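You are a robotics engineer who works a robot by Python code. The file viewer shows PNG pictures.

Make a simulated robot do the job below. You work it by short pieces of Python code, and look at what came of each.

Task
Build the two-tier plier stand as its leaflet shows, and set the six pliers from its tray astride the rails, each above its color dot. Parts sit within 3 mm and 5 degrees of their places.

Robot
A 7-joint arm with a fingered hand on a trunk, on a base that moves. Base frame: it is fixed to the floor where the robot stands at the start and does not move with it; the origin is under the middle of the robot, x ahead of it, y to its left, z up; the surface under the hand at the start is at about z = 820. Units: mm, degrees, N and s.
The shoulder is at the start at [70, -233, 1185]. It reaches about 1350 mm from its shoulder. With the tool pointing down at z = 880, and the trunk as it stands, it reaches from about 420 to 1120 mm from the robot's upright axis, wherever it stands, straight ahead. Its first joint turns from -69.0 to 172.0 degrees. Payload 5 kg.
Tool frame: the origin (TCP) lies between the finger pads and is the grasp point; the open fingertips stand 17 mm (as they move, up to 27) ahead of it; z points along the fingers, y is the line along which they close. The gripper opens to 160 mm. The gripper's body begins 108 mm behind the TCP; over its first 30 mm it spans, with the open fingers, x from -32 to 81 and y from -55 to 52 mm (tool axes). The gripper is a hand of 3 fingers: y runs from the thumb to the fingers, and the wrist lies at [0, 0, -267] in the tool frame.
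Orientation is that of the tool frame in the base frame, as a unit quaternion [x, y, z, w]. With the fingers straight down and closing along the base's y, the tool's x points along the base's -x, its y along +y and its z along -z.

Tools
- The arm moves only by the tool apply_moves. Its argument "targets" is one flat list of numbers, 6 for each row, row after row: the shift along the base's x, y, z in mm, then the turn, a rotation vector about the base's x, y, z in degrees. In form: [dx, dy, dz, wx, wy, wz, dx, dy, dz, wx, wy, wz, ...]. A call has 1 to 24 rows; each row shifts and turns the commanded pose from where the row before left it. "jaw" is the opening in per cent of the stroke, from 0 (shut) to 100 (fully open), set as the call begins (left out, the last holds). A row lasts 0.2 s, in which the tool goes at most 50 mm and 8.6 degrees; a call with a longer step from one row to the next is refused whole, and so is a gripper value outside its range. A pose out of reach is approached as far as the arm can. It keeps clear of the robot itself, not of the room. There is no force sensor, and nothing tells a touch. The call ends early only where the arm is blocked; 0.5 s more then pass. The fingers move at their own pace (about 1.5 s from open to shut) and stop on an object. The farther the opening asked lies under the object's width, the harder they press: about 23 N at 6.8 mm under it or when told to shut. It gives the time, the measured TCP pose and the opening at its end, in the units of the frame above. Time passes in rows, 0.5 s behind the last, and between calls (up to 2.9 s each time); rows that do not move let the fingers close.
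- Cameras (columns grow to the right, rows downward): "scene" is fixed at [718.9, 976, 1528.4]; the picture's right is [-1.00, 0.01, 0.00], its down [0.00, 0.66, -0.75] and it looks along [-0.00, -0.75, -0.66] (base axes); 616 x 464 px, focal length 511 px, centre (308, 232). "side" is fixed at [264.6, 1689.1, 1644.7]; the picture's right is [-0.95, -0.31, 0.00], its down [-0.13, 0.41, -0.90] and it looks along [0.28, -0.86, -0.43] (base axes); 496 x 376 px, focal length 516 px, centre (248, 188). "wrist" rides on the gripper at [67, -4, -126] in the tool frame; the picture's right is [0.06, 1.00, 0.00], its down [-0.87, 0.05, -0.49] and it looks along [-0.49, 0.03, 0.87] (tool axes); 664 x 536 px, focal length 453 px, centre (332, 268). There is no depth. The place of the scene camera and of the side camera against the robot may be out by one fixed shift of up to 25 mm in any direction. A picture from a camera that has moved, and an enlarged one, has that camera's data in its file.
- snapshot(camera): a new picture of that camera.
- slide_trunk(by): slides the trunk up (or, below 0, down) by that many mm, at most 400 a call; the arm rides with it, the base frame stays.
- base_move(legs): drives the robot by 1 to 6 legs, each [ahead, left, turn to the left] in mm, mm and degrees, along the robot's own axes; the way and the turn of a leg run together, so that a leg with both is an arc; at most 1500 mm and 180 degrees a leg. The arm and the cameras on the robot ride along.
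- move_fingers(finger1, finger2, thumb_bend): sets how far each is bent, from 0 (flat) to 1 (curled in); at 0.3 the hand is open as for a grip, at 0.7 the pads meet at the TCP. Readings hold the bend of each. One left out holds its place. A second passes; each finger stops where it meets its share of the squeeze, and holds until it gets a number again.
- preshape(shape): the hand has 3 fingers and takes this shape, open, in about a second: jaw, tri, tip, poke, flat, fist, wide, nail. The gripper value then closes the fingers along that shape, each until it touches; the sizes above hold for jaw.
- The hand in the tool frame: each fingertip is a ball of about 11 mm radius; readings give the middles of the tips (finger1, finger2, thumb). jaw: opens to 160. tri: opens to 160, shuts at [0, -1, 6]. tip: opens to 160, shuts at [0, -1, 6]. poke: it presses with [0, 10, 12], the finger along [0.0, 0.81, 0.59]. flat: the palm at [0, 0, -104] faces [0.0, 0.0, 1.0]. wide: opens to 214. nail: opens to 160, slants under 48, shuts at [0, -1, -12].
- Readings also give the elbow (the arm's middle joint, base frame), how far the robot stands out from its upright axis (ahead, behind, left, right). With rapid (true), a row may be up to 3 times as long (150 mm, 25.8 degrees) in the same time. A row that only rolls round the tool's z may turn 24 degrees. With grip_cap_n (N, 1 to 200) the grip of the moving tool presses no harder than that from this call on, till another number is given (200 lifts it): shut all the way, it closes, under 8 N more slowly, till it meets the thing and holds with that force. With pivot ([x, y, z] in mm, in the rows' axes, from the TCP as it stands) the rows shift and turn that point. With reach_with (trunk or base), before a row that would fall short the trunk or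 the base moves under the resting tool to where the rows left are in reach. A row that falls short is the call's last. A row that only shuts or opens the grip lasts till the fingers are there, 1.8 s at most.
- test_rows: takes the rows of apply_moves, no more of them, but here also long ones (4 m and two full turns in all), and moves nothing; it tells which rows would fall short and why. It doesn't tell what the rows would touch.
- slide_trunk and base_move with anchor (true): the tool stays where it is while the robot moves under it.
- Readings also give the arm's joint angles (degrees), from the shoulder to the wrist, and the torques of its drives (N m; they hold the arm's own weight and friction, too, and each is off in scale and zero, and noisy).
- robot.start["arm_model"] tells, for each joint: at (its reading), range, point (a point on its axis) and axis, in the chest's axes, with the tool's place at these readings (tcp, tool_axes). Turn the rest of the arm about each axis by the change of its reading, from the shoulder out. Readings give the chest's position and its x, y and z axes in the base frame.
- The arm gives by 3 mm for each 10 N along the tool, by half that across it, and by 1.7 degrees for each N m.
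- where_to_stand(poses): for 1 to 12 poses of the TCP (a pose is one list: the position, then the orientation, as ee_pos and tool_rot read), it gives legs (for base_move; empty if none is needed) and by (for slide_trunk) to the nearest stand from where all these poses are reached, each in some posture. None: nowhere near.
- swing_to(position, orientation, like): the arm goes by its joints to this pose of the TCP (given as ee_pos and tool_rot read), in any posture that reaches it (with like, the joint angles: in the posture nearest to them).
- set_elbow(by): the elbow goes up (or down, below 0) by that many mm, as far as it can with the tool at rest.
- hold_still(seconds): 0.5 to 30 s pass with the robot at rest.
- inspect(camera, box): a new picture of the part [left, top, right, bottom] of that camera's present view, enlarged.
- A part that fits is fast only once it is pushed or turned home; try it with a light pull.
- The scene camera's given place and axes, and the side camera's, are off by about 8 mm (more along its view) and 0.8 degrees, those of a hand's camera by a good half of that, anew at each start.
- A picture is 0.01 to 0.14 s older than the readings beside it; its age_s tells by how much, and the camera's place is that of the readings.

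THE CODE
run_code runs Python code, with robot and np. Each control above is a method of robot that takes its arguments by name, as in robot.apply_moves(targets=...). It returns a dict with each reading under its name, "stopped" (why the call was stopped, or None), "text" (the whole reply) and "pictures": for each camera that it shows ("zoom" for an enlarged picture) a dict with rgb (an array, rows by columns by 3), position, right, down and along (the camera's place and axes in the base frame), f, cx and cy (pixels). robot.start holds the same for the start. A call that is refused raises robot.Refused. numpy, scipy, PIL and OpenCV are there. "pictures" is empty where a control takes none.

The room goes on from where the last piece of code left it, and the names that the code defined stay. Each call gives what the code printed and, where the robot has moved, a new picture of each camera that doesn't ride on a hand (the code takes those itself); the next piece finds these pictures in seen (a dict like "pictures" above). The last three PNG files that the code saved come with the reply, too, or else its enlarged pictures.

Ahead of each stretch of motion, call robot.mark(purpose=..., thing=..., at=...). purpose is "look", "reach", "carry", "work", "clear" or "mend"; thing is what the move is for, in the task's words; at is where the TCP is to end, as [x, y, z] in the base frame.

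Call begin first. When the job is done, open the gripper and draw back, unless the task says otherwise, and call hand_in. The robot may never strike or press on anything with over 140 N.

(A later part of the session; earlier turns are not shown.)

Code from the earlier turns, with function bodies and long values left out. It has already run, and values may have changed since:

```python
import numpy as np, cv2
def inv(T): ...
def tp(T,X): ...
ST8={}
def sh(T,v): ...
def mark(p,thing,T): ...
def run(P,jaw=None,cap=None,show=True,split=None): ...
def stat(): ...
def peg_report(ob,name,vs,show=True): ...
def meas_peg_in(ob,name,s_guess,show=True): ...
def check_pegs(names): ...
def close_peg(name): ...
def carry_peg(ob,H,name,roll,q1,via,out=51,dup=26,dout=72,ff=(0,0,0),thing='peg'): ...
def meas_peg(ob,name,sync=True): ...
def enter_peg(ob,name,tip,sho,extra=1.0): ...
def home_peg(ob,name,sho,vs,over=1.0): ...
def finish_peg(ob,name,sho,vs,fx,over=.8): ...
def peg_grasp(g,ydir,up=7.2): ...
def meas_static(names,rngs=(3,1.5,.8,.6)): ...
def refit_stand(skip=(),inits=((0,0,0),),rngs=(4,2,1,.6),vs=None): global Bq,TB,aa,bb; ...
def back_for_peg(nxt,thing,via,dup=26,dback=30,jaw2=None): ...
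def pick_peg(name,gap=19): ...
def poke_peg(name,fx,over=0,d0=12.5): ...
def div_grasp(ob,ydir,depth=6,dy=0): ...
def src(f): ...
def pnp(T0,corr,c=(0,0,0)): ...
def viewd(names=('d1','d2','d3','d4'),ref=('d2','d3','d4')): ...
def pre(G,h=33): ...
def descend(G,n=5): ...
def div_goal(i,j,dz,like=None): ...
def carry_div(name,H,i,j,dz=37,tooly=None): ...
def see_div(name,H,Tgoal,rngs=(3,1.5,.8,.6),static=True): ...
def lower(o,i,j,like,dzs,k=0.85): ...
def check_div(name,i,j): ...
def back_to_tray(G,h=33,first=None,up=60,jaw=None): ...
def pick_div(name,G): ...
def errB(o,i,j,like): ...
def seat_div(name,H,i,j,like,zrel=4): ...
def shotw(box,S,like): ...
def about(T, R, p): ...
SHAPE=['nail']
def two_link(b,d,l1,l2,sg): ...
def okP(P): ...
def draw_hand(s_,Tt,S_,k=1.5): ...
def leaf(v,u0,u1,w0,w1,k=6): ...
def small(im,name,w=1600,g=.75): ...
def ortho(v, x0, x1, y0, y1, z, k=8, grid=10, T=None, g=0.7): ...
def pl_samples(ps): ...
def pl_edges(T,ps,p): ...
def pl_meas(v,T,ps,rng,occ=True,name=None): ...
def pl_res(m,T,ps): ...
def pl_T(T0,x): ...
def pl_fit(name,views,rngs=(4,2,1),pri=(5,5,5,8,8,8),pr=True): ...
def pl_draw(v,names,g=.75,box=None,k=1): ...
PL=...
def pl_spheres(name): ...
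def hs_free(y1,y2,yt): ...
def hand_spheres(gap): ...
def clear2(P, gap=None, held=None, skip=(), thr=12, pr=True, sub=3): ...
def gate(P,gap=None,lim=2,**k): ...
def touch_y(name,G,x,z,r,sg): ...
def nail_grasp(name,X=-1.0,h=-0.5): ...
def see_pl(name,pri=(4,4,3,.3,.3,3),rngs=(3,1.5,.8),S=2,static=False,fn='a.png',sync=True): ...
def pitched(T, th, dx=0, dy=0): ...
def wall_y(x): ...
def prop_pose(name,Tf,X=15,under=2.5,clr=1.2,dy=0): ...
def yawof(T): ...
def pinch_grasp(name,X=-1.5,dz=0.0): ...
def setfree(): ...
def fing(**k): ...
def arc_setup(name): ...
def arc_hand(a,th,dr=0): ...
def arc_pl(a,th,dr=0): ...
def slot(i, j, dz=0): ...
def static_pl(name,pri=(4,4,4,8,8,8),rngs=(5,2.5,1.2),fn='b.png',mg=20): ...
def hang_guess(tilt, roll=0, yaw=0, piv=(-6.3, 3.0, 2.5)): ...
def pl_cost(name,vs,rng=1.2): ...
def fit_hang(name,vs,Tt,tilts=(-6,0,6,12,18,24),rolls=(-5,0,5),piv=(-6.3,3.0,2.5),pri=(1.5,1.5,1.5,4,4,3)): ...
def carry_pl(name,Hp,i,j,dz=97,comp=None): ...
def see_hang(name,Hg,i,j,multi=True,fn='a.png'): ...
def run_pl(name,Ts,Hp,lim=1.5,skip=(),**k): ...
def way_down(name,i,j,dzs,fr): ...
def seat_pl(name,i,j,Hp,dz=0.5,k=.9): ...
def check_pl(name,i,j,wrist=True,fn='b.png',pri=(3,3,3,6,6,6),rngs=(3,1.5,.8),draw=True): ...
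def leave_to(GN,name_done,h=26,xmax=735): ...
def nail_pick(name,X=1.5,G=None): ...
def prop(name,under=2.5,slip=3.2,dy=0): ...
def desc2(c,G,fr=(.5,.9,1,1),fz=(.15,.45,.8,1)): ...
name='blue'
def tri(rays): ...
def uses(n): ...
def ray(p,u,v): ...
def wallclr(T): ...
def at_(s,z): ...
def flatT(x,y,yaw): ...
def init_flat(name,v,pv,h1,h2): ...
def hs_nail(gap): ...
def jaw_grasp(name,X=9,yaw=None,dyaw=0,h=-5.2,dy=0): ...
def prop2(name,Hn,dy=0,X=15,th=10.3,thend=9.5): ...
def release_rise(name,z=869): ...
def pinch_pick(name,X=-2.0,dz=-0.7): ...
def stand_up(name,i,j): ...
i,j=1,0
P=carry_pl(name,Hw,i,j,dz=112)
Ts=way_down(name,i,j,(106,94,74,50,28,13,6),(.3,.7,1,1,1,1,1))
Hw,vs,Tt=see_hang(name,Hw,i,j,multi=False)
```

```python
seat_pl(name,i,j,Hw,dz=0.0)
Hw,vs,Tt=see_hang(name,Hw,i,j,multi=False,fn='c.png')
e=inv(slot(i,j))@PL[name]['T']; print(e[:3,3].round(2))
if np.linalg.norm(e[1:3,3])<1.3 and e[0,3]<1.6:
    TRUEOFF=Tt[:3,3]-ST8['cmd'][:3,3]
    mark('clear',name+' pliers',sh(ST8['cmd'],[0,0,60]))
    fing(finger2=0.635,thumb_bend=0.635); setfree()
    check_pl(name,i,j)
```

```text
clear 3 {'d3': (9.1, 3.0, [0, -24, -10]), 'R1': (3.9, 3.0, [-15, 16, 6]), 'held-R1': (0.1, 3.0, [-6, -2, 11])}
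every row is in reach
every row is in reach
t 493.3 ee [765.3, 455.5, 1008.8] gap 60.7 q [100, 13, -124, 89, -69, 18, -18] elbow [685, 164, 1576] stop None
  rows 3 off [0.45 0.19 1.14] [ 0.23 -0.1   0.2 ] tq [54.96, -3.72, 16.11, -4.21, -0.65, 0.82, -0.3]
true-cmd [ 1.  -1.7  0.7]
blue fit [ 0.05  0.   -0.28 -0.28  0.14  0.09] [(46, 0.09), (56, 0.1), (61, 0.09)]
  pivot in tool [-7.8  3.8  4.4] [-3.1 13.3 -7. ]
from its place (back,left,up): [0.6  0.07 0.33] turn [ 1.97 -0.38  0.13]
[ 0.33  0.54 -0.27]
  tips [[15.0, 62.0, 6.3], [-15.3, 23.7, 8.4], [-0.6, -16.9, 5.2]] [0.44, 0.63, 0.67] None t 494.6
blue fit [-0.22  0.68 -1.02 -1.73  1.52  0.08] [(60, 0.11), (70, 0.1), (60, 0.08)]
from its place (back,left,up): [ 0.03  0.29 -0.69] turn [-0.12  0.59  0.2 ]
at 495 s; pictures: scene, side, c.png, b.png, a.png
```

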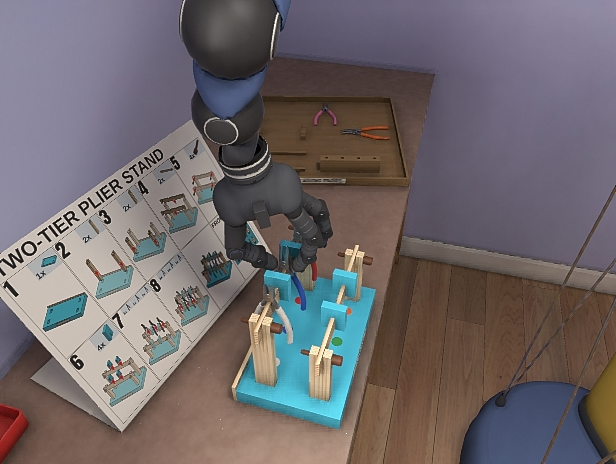

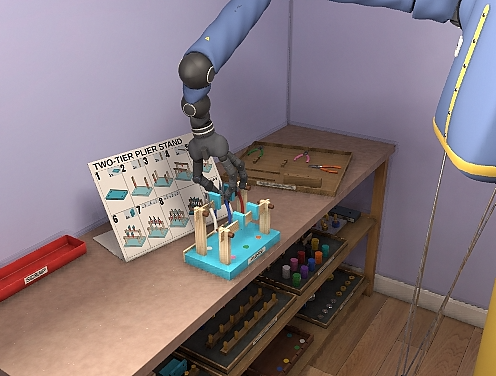

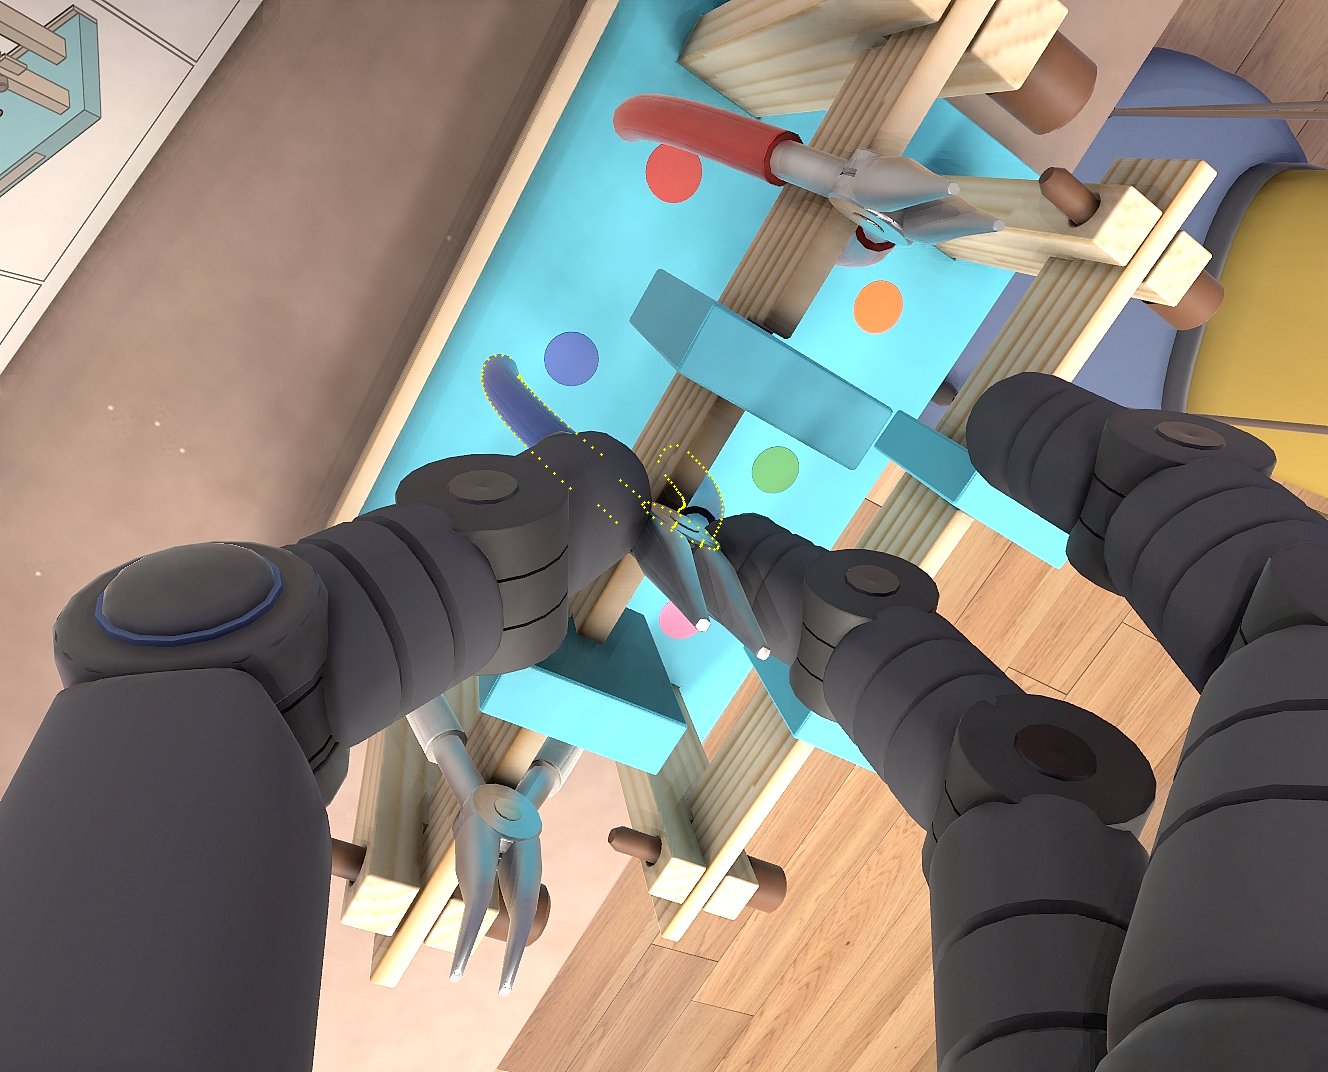

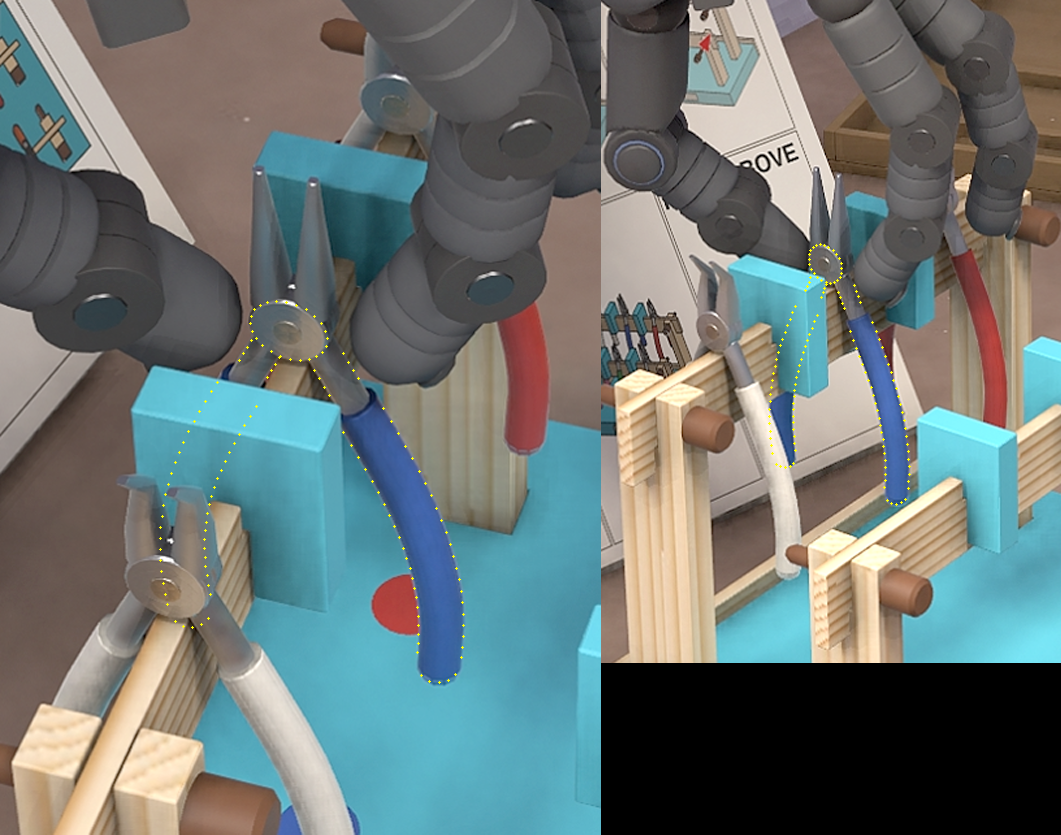

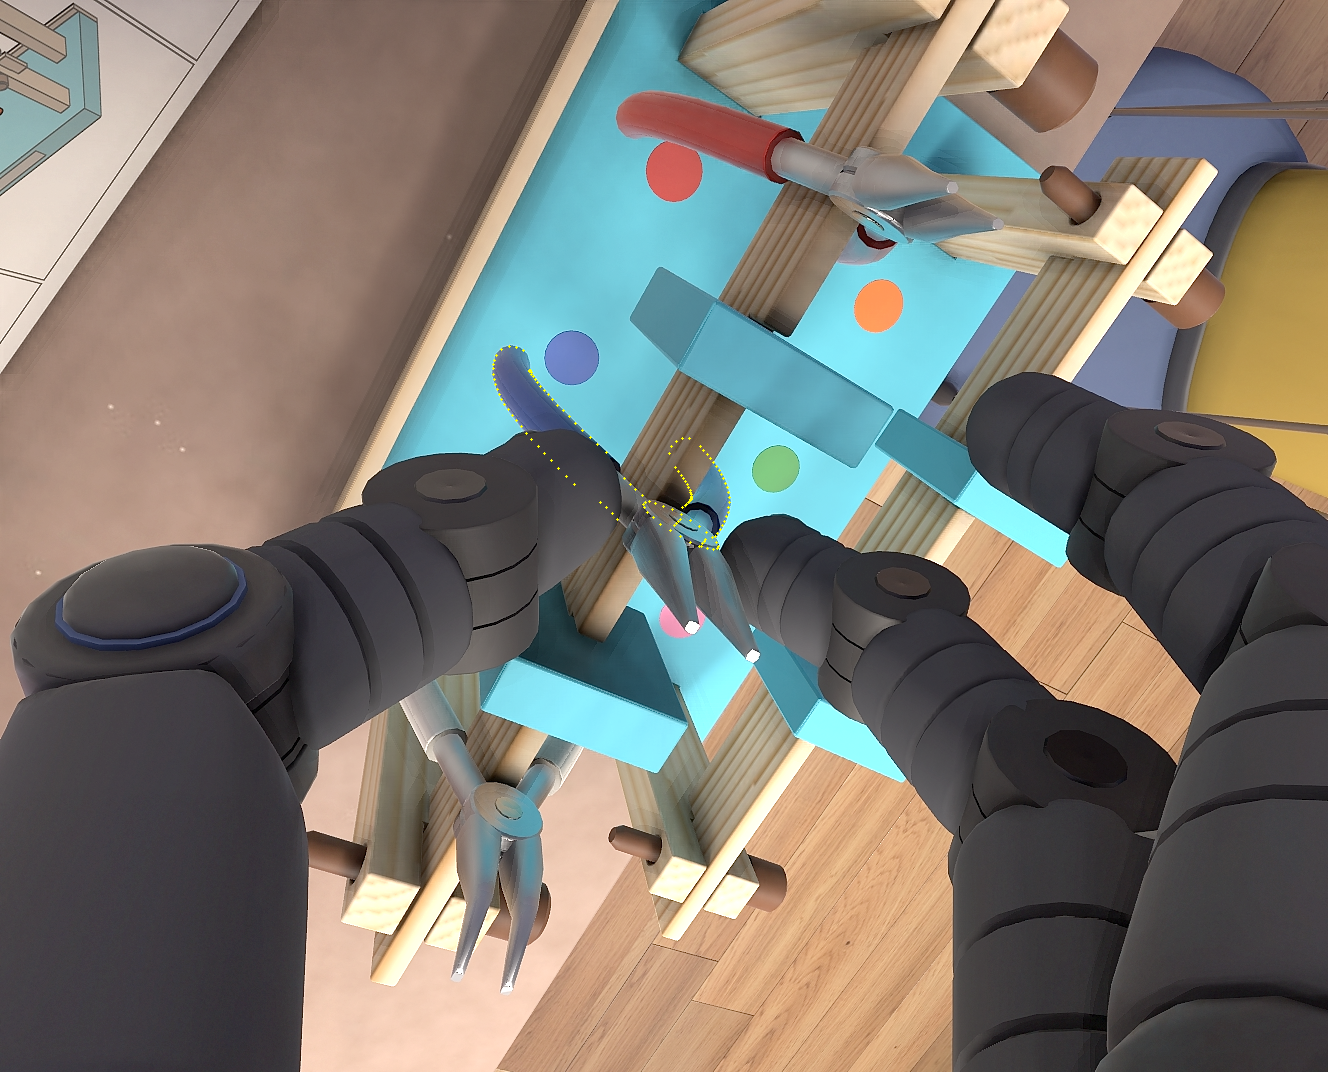

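```python
prev=name; pi_,pj_=i,j; name='pink'
GN=jaw_grasp(name,9,dyaw=4.5,h=-1.8); print(GN.round(2))
P0,P=leave_to(GN,prev,h=42)
for T in P0: print(T[:3,3].round(0), round(yawof(T),1), T[:3,2].round(2))
print()
for T in P[::2]+[P[-1]]: print(T[:3,3].round(0), round(yawof(T),1), T[:3,2].round(2))
clear2([P[-1],GN],22,thr=12)
```

```text
[[   0.05   -1.      0.    678.98]
 [  -1.     -0.05    0.   -350.8 ]
 [   0.      0.     -1.    829.1 ]
 [   0.      0.      0.      1.  ]]
clear 5 {'blue': (2.2, 0.0, [-15, 24, 6]), 'd3': (9.5, 0.0, [0, -25, -10]), 'R1': (8.5, 0.0, [0, -17, 5])}
every row is in reach
clear 23 {}
every row is in reach
[ 765.  455. 1008.] -77.6 [-0.16 -0.16 -0.97]
[ 765.  455. 1012.] -77.6 [-0.16 -0.16 -0.97]
[ 765.  455. 1021.] -77.6 [-0.16 -0.16 -0.97]
[ 765.  455. 1036.] -77.6 [-0.16 -0.16 -0.97]
[ 765.  455. 1056.] -77.6 [-0.16 -0.16 -0.97]
[ 765.  455. 1076.] -77.6 [-0.16 -0.16 -0.97]

[ 765.  455. 1076.] -77.6 [-0.16 -0.16 -0.97]
[ 761.  409. 1084.] -78.1 [-0.16 -0.15 -0.98]
[ 754.  326. 1098.] -79.1 [-0.14 -0.14 -0.98]
[ 743.  232. 1101.] -80.2 [-0.12 -0.12 -0.99]
[ 732.  139. 1095.] -81.4 [-0.1  -0.1  -0.99]
[ 721.   46. 1085.] -82.6 [-0.08 -0.08 -0.99]
[ 711.  -44. 1059.] -83.6 [-0.06 -0.06 -1.  ]
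[ 702. -134. 1032.] -84.6 [-0.05 -0.04 -1.  ]
[ 692. -224. 1004.] -85.6 [-0.03 -0.02 -1.  ]
[ 683. -313.  977.] -86.5 [-0.01 -0.01 -1.  ]
[ 679. -351.  916.] -86.9 [-0. -0. -1.]
[ 679. -351.  877.] -86.9 [-0. -0. -1.]
[ 679. -351.  871.] -86.9 [ 0.  0. -1.]
clear 1 {'pink': (-0.7, 1.0, [0, -17, 5]), 'tray': (-13.6, 1.0, [0, -17, 5]), 'fwall': (6.0, 1.0, [15, 72, -14]), 'table': (-14.0, 1.0, [-6, -23, 20])}
at 495 s; pictures: scene, side
```

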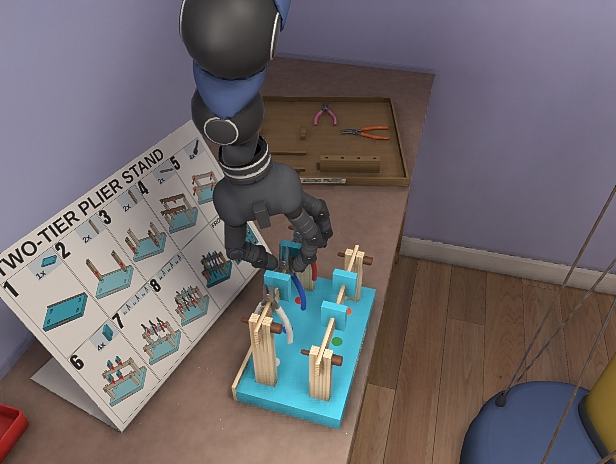

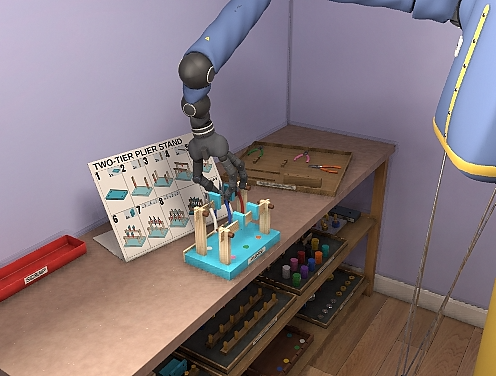

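```python
run(P0,cap=20)
mark('reach','pink pliers',GN)
run(P,jaw=14); SHAPE[0]='nail'
check_pl('white',1,1,wrist=False); check_pl('red',1,-1,wrist=False); check_pl(prev,pi_,pj_,wrist=False)
o=see_pl(name)
print(ST8['r']['fingertips'],ST8['r']['shape'])
GN=jaw_grasp(name,9,dyaw=4.5,h=-1.8); clear2([ST8['cmd'],GN],22,thr=12)
```

```text
t 496.1 ee [766.0, 456.7, 1077.7] gap 74.8 q [104, 14, -122, 92, -72, 21, -18] elbow [676, 154, 1622] stop None
  rows 5 off [1.15 1.39 2.04] [ 0.21 -0.1   0.12] tq [55.01, -2.32, 14.79, -6.07, -0.68, 0.72, -0.07]
t 501.1 ee [676.4, -350.4, 872.2] gap 21.7 q [90, 83, -125, 84, -55, 3, -81] elbow [322, -362, 1480] stop None
  rows 23 off [-2.58  0.4   1.1 ] [0.   0.   0.06] tq [26.26, -1.44, 15.79, -3.83, 0.16, 0.3, -0.38]
white fit [ 0.03  0.07 -0.12 -0.12 -0.14 -0.02] [(78, 0.15), (56, 0.1)]
from its place (back,left,up): [ 0.61 -0.66 -1.25] turn [1.1  0.93 1.56]
red fit [ 0.31  0.06 -0.08 -0.06  0.42  1.55] [(66, 0.11), (69, 0.16)]
from its place (back,left,up): [ 0.21  0.95 -0.19] turn [ 0.46 -0.18  2.31]
blue fit [ 0.31 -0.72 -0.28  0.81  0.16  0.84] [(64, 0.1), (70, 0.08)]
from its place (back,left,up): [ 0.46 -0.18 -0.97] turn [0.6  0.98 1.04]
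pink fit [ 1.15 -1.32  0.26  0.18 -0.07  0.02] [(89, 0.1)]
  pivot in tool [-7.4 -2.  40. ] axes x [1.   0.08 0.  ] z [ 0.  0. -1.] world [ 680.3 -343.1  831.2]
[[14.8, 21.7, -11.3], [-15.1, 21.9, -12.4], [0.2, -22.6, -13.3]] nail
clear 1 {'pink': (5.8, 1.0, [18, 15, -1]), 'table': (7.4, 1.0, [-18, 15, -1]), 'tray': (3.3, 1.0, [-18, 15, -1]), 'fwall': (8.4, 1.0, [24, 49, -12])}
at 501 s; pictures: scene, side, b.png, a.png
```

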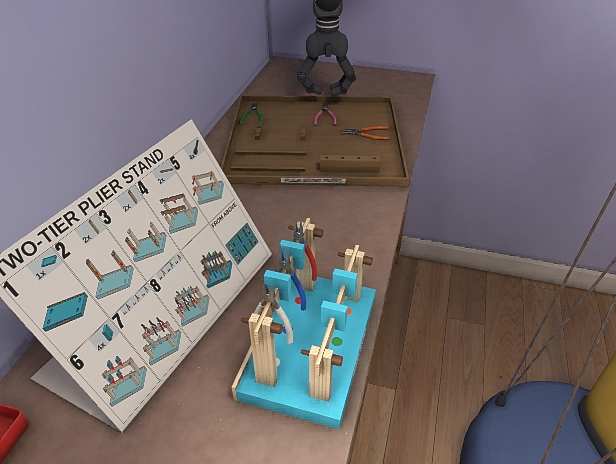

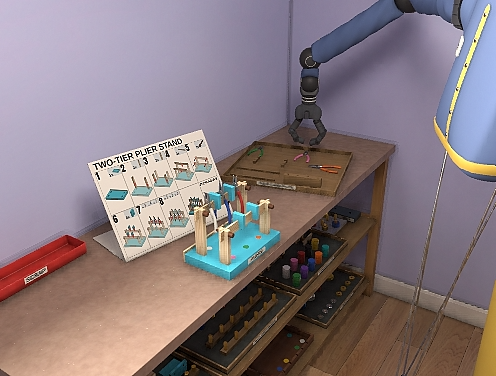

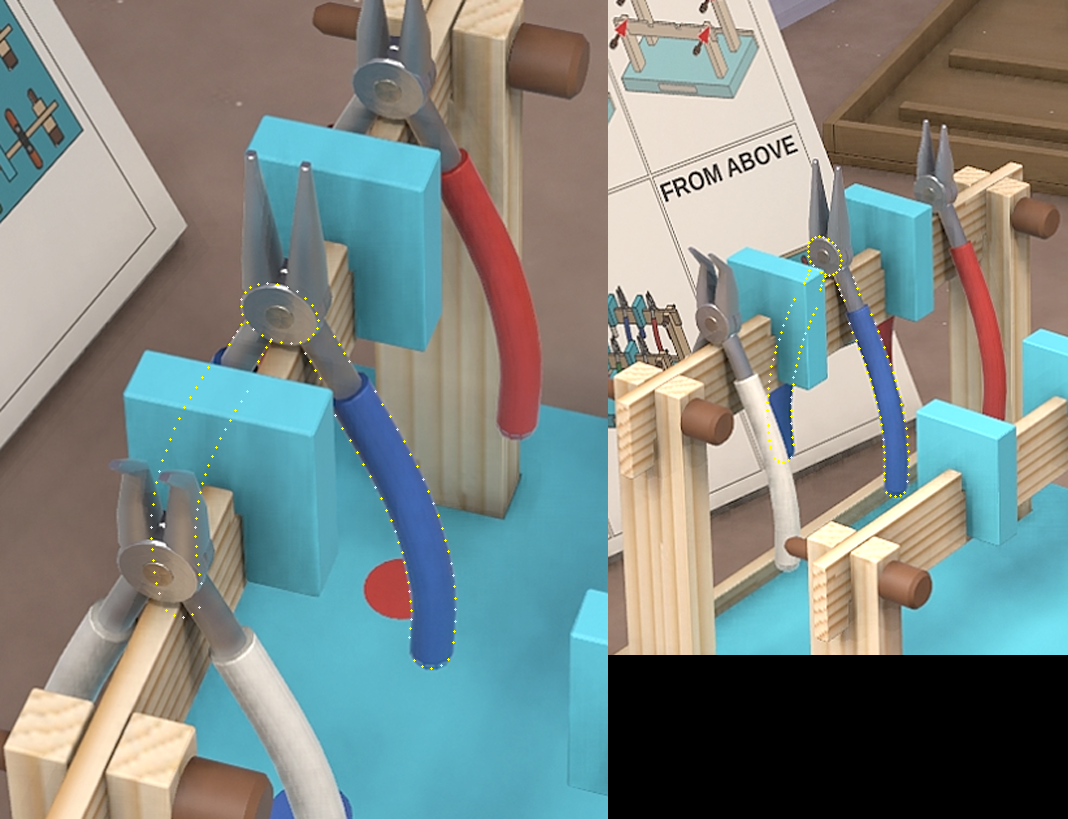

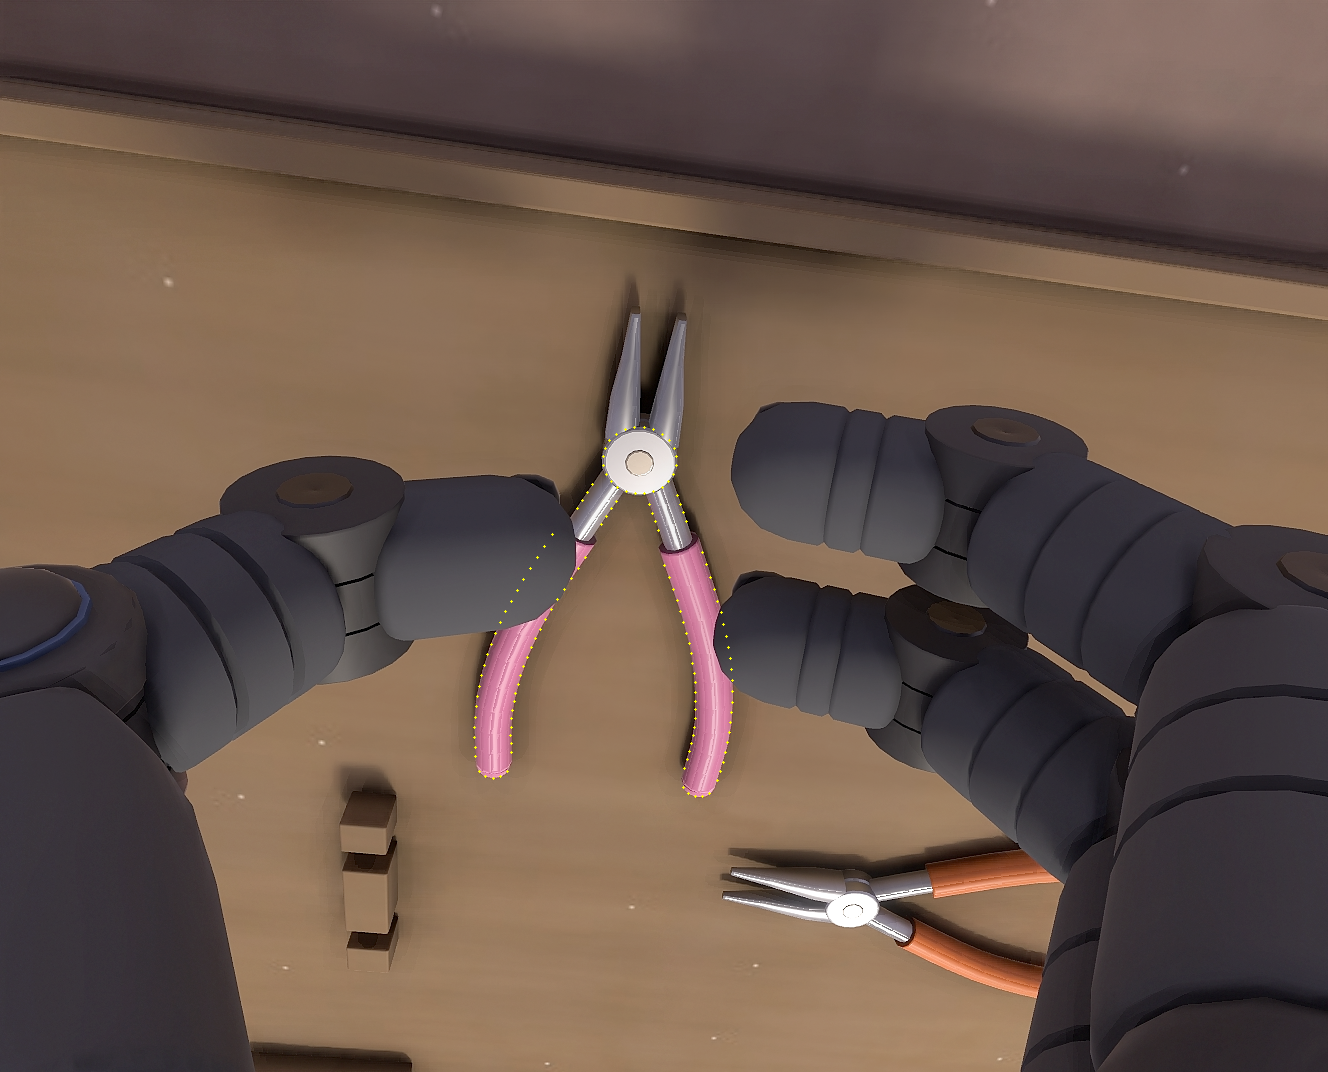

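```python
def nail_pick2(name,G,cap=6):
    c=ST8['cmd'].copy(); h=c[2,3]-G[2,3]
    P=[c]+[sh(G,[0,0,h*f]) for f in(.85,.5,.2,.05,0)]; gate(P,22,lim=1); run(P)
    Hn,_=see_pl(name,pri=(3,3,3,.3,.3,3),rngs=(2,1,.8))
    c=ST8['cmd'].copy(); want=inv(G_rel)
    dz=(-1.9-Hn[2,3]); print('dz',dz.round(2))
    G=sh(c,[0,0,dz if abs(dz)>.45 else 0])
    run([c,G,G,G,G],jaw=0,cap=cap); print(ST8['r']['fingertips'])
    Hn,_=see_pl(name,pri=(3,3,3,.5,.5,3),rngs=(3,2,1,.8),sync=True,fn='c.png'); return Hn
G_rel=np.eye(4)
def prop3(name,Hn,dy=0,X=15,under=2.6,dyaw=0):
    T0=PL[name]['T']; Tf=flatT(T0[0,3],T0[1,3],yawof(T0))
    c=ST8['cmd'].copy(); Hp=inv(sh(c,[0,0,830.9-T0[2,3]]))@Tf
    d=Tf[1,3]-wall_y(Tf[0,3]); dx=(d-X+1.2); te=8.4+(under-2.6)*.57
    PP=[c]+[pitched(Tf,a,b*dx,b*dy)@inv(Hp) for a,b in((1,0),(2.8,0),(6.3,.02),(te+1.1,.12),(te+1.5,.42),(te+1.4,.78),(te+.8,.97),(te,1))]
    gate(PP,9,lim=0.5,skip=(name,),sub=6)
    mark('carry',name+' pliers',PP[-1]); run(PP); print(ST8['r']['fingertips'])
    PL[name]['T']=PP[-1]@sh(Hp,[0,0,.6])
    Hn,_=see_pl(name,sync=False,pri=(4,4,4,5,5,3),rngs=(3,2,1))
    T=PL[name]['T']; d=T[1,3]-wall_y(T[0,3]); print('  pivot to wall',d.round(1), ST8['r']['finger_gap']); return ST8['r']['finger_gap']>6 and abs(d-X)<4
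Hn=nail_pick2(name,jaw_grasp(name,9,dyaw=4.5,h=-2.3))
print(Hn[:3,3].round(2),ST8['r']['finger_gap'])
if 7<ST8['r']['finger_gap']<11 and -2.8<Hn[2,3]<-1 and -11.5<Hn[0,3]<-7:
    okp=prop3(name,Hn,under=3.0); print(okp)
```

```text
clear 5 {'pink': (5.8, 4.7, [18, 15, -1]), 'tray': (2.8, 5.0, [-18, 15, -1]), 'fwall': (8.4, 5.0, [24, 53, -15]), 'table': (6.9, 5.0, [-18, 15, -1])}
every row is in reach
t 502.4 ee [680.0, -351.5, 829.7] gap 21.7 q [82, 80, -122, 81, -50, 4, -80] elbow [345, -356, 1464] stop None
  rows 5 off [-0.13  0.62  0.84] [-0.    0.16  0.04] tq [24.0, 4.65, 14.1, -2.33, 0.43, 0.37, -0.39]
pink fit [-0.15 -1.1  -0.82 -0.02 -0.01 -0.02] [(112, 0.1)]
  pivot in tool [-8.2 -0.5 -1.4] axes x [1.   0.08 0.  ] z [ 0.  0. -1.] world [ 680.2 -344.2  830.3]
dz -0.47
t 504.2 ee [680.3, -351.4, 829.9] gap 7.5 q [82, 80, -122, 81, -50, 4, -80] elbow [345, -356, 1464] stop None
  rows 4 off [0.13 1.   1.45] [0.03 0.01 0.09] tq [23.24, 4.42, 14.16, -3.13, 0.23, 0.38, -0.44]
[[14.8, 13.6, -12.3], [-15.2, 14.9, -12.3], [0.0, -16.9, -13.4]]
pink fit [ 1.95  1.2  -0.5   0.03  0.05 -0.71] [(103, 0.1)]
  pivot in tool [-9.5 -2.4 -1.2] axes x [1.   0.09 0.  ] z [ 0.  0. -1.] world [ 682.1 -343.   829.8]
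[-9.46 -2.39 -1.18] 7.5
clear 8 {'table': (6.6, 0.0, [-18, 16, -1]), 'tray': (2.5, 0.0, [-18, 16, -1]), 'fwall': (4.8, 8.0, [3, -9, -2])}
every row is in reach
t 506.3 ee [679.3, -383.4, 845.1] gap 7.0 q [83, 80, -121, 82, -55, -5, -80] elbow [342, -354, 1468] stop None
  rows 8 off [0.2  1.28 0.59] [-0.28  0.27 -0.19] tq [22.99, 3.87, 13.96, -2.6, 0.14, -0.1, -0.18]
[[14.8, 13.6, -12.3], [-15.2, 14.9, -12.3], [0.0, -16.9, -13.4]]
pink fit [ 0.17 -0.08  0.3   0.46 -0.01 -0.15] [(103, 0.1)]
  pivot in tool [-9.5 -2.5 -0.9] axes x [1.   0.09 0.01] z [ 0.01  0.   -1.  ] world [ 681.1 -375.2  843.9]
  pivot to wall 14.6 7.0
True
at 506 s; pictures: scene, side, c.png, a.png
```

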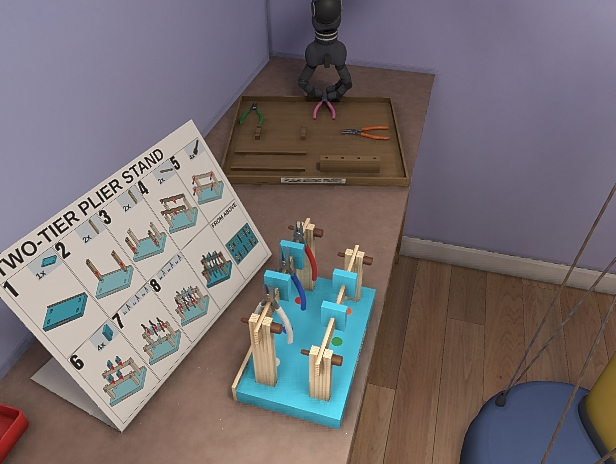

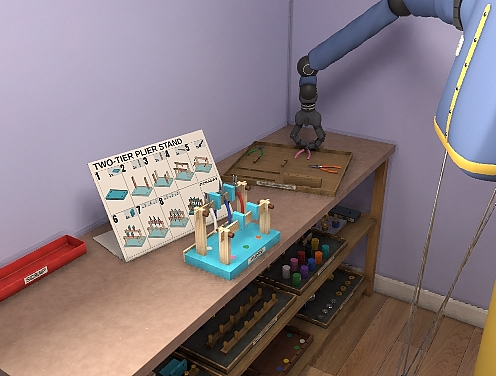

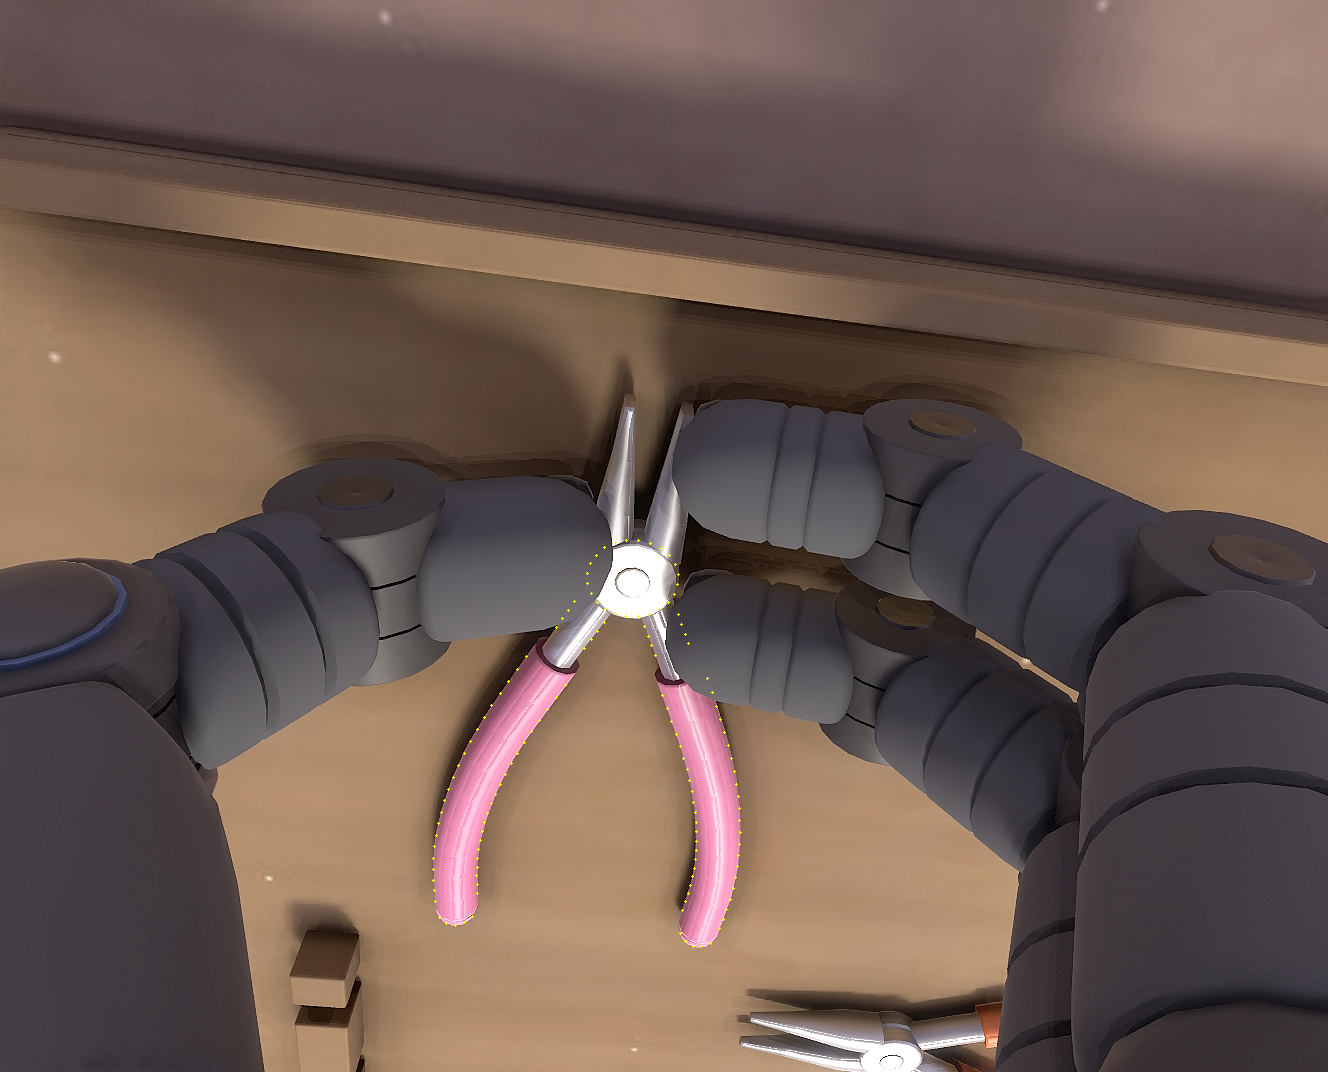

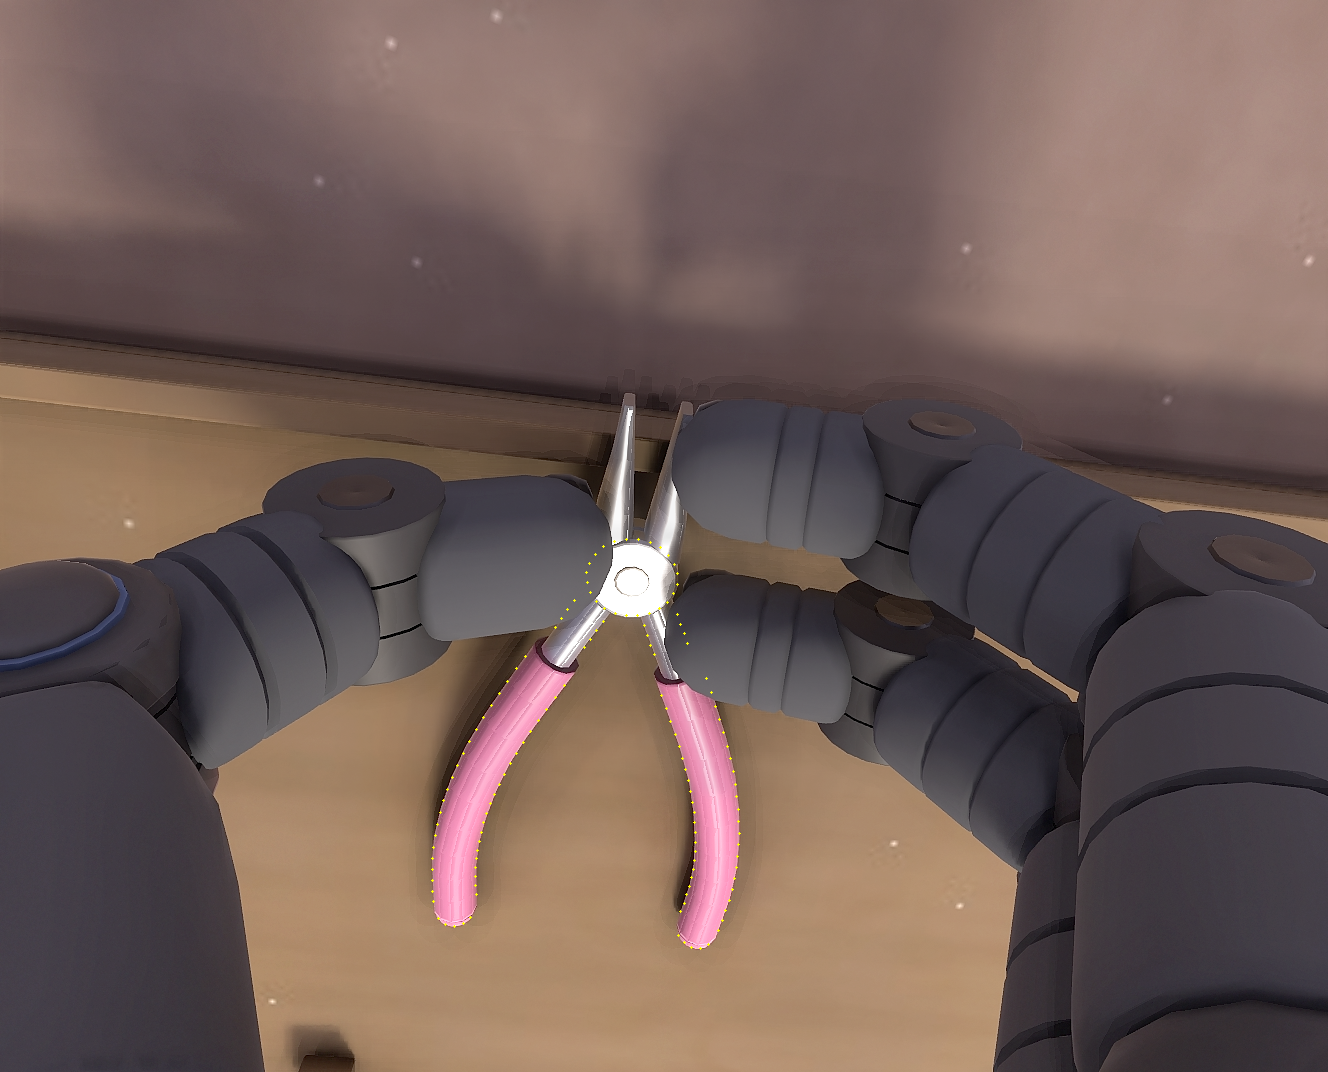

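```python
release_rise(name)
T=PL[name]['T']
if 841<T[2,3]<846 and abs(T[1,3]-wall_y(T[0,3])-15)<3: print(pinch_pick(name,dz=-0.5))
```

```text
every row is in reach
t 508.2 ee [679.5, -386.2, 867.8] gap 21.7 q [84, 83, -119, 80, -55, 5, -84] elbow [326, -362, 1474] stop None
  rows 4 off [ 0.4  -0.52 -0.2 ] [-0.01  0.32 -0.16] tq [20.49, 3.52, 14.85, -2.41, 0.18, 0.58, -0.32]
  tips [[15.2, 42.9, -1.2], [-15.5, 10.9, -2.8], [0.6, -12.8, -6.2]] [0.54, 0.72, 0.65] None
t 510.7 ee [683.7, -380.9, 868.6] gap 71.6 q [84, 82, -119, 80, -56, 5, -104] elbow [325, -361, 1472] stop None
  rows 4 off [-0.43 -0.07 -0.9 ] [-0.13  0.22 -0.07] tq [21.32, 3.41, 15.04, -2.91, 0.19, 0.39, -0.15]
[[14.9, 61.9, 6.2], [-15.0, 21.6, 6.6], [0.5, -23.5, 4.8]]
pink fit [ 0.96 -0.89  2.27 -0.65 -0.24 -0.17] [(63, 0.09)]
  pivot in tool [-5.3  0.3 23.3] axes x [ 0.89  0.42 -0.15] z [-0.14 -0.06 -0.99] world [ 682.1 -376.1  846.2]
lowest 828.06 to wall 13.8
at 511 s; pictures: scene, side, a.png
```

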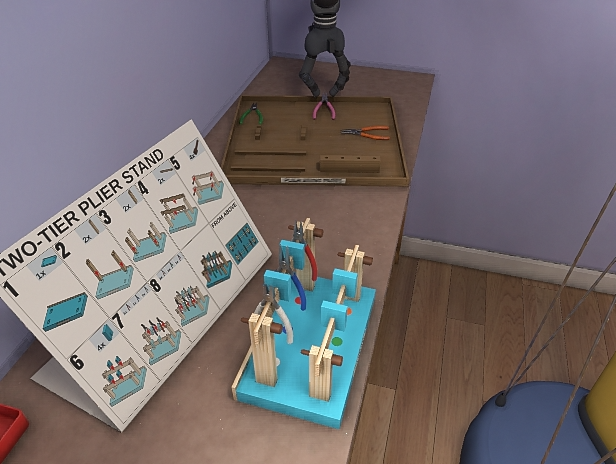

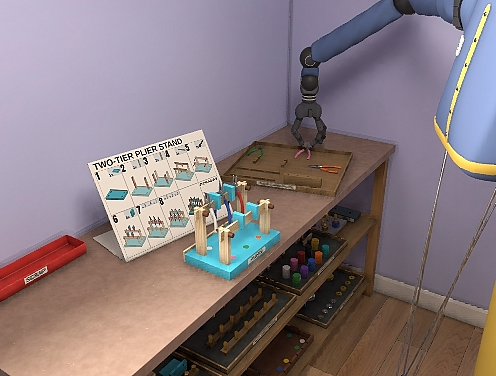

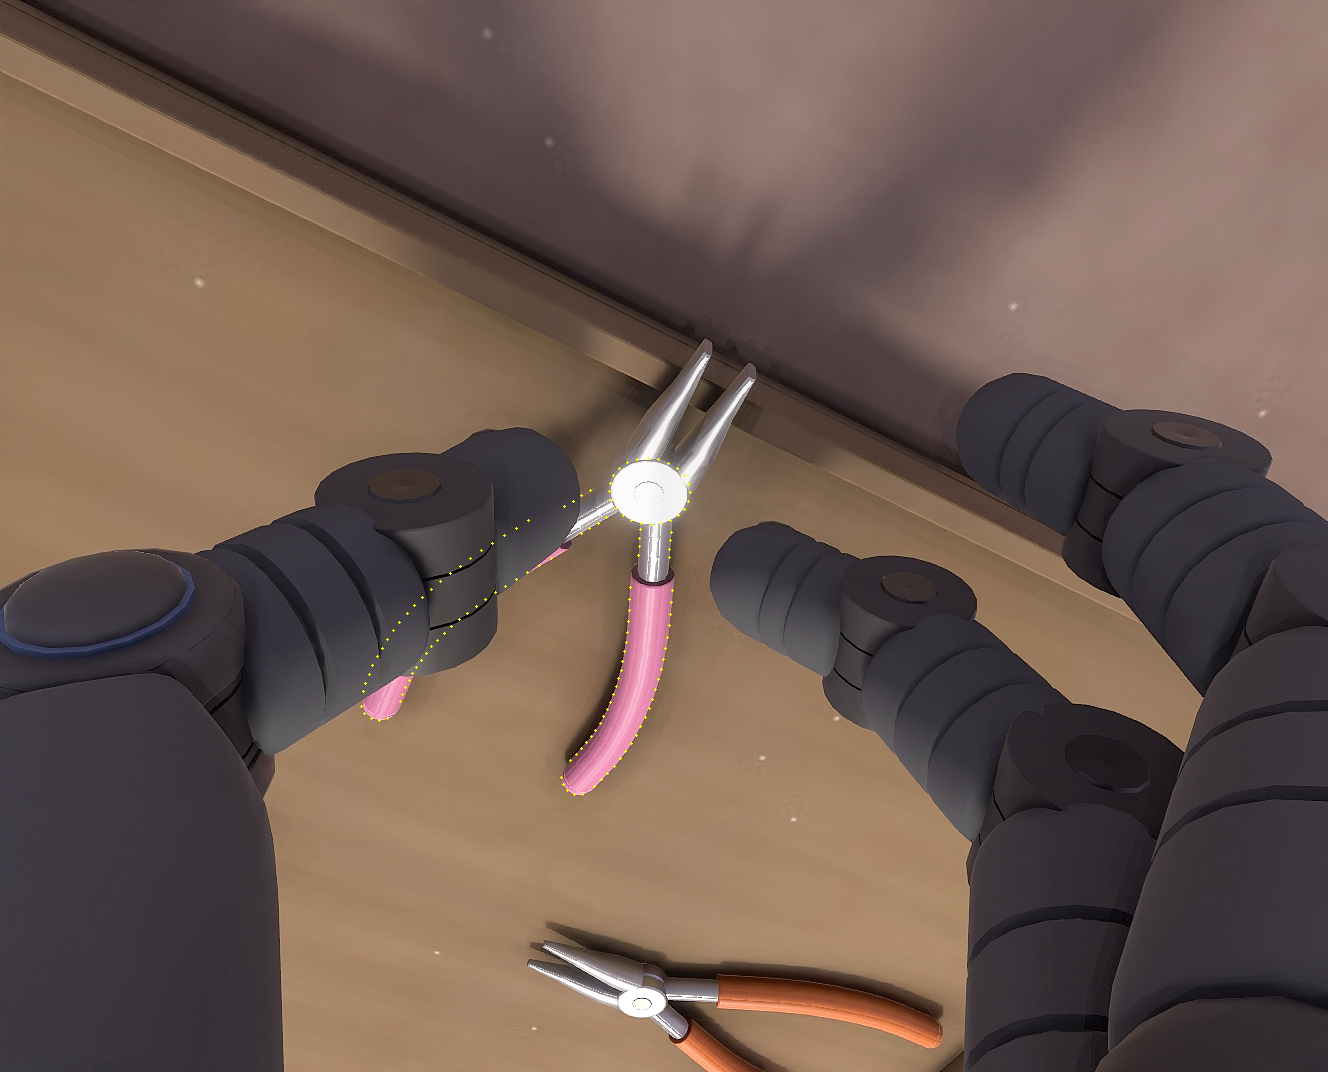

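```python
PL[name]['T'][:3,3]+=[-.3,.5,-1.3]
print(pinch_pick(name,dz=-0.6))
T=PL[name]['T']; S_=pl_spheres(name); print('lowest',((tp(T,S_[:,:3]))[:,2]-S_[:,3]).min().round(2))
```

```text
clear 4 {'pink': (3.6, 4.0, [0, -24, 5]), 'tray': (2.4, 4.0, [-6, -30, 20]), 'fwall': (3.0, 4.0, [-15, 25, 3]), 'table': (6.5, 4.0, [-6, -30, 20])}
every row is in reach
t 512.2 ee [684.2, -379.4, 850.9] gap 72.3 q [82, 81, -120, 79, -53, 5, -103] elbow [333, -355, 1470] stop None
  rows 4 off [-0.59  1.44  1.4 ] [-0.13  0.22  0.14] tq [23.05, 4.82, 14.54, -2.54, 0.11, 0.6, -0.25]
pink fit [-0.04  0.58 -1.47  0.49  0.01 -0.2 ] [(91, 0.1)]
  pivot in tool [-6.2  0.9  6.2] axes x [ 0.9   0.42 -0.14] z [-0.13 -0.06 -0.99] world [ 681.8 -375.   843.4]
err [-0.25  0.16 -1.  ] [-0.  -0.  -0.2]
False
lowest 826.06
at 512 s; pictures: scene, side, a.png
```

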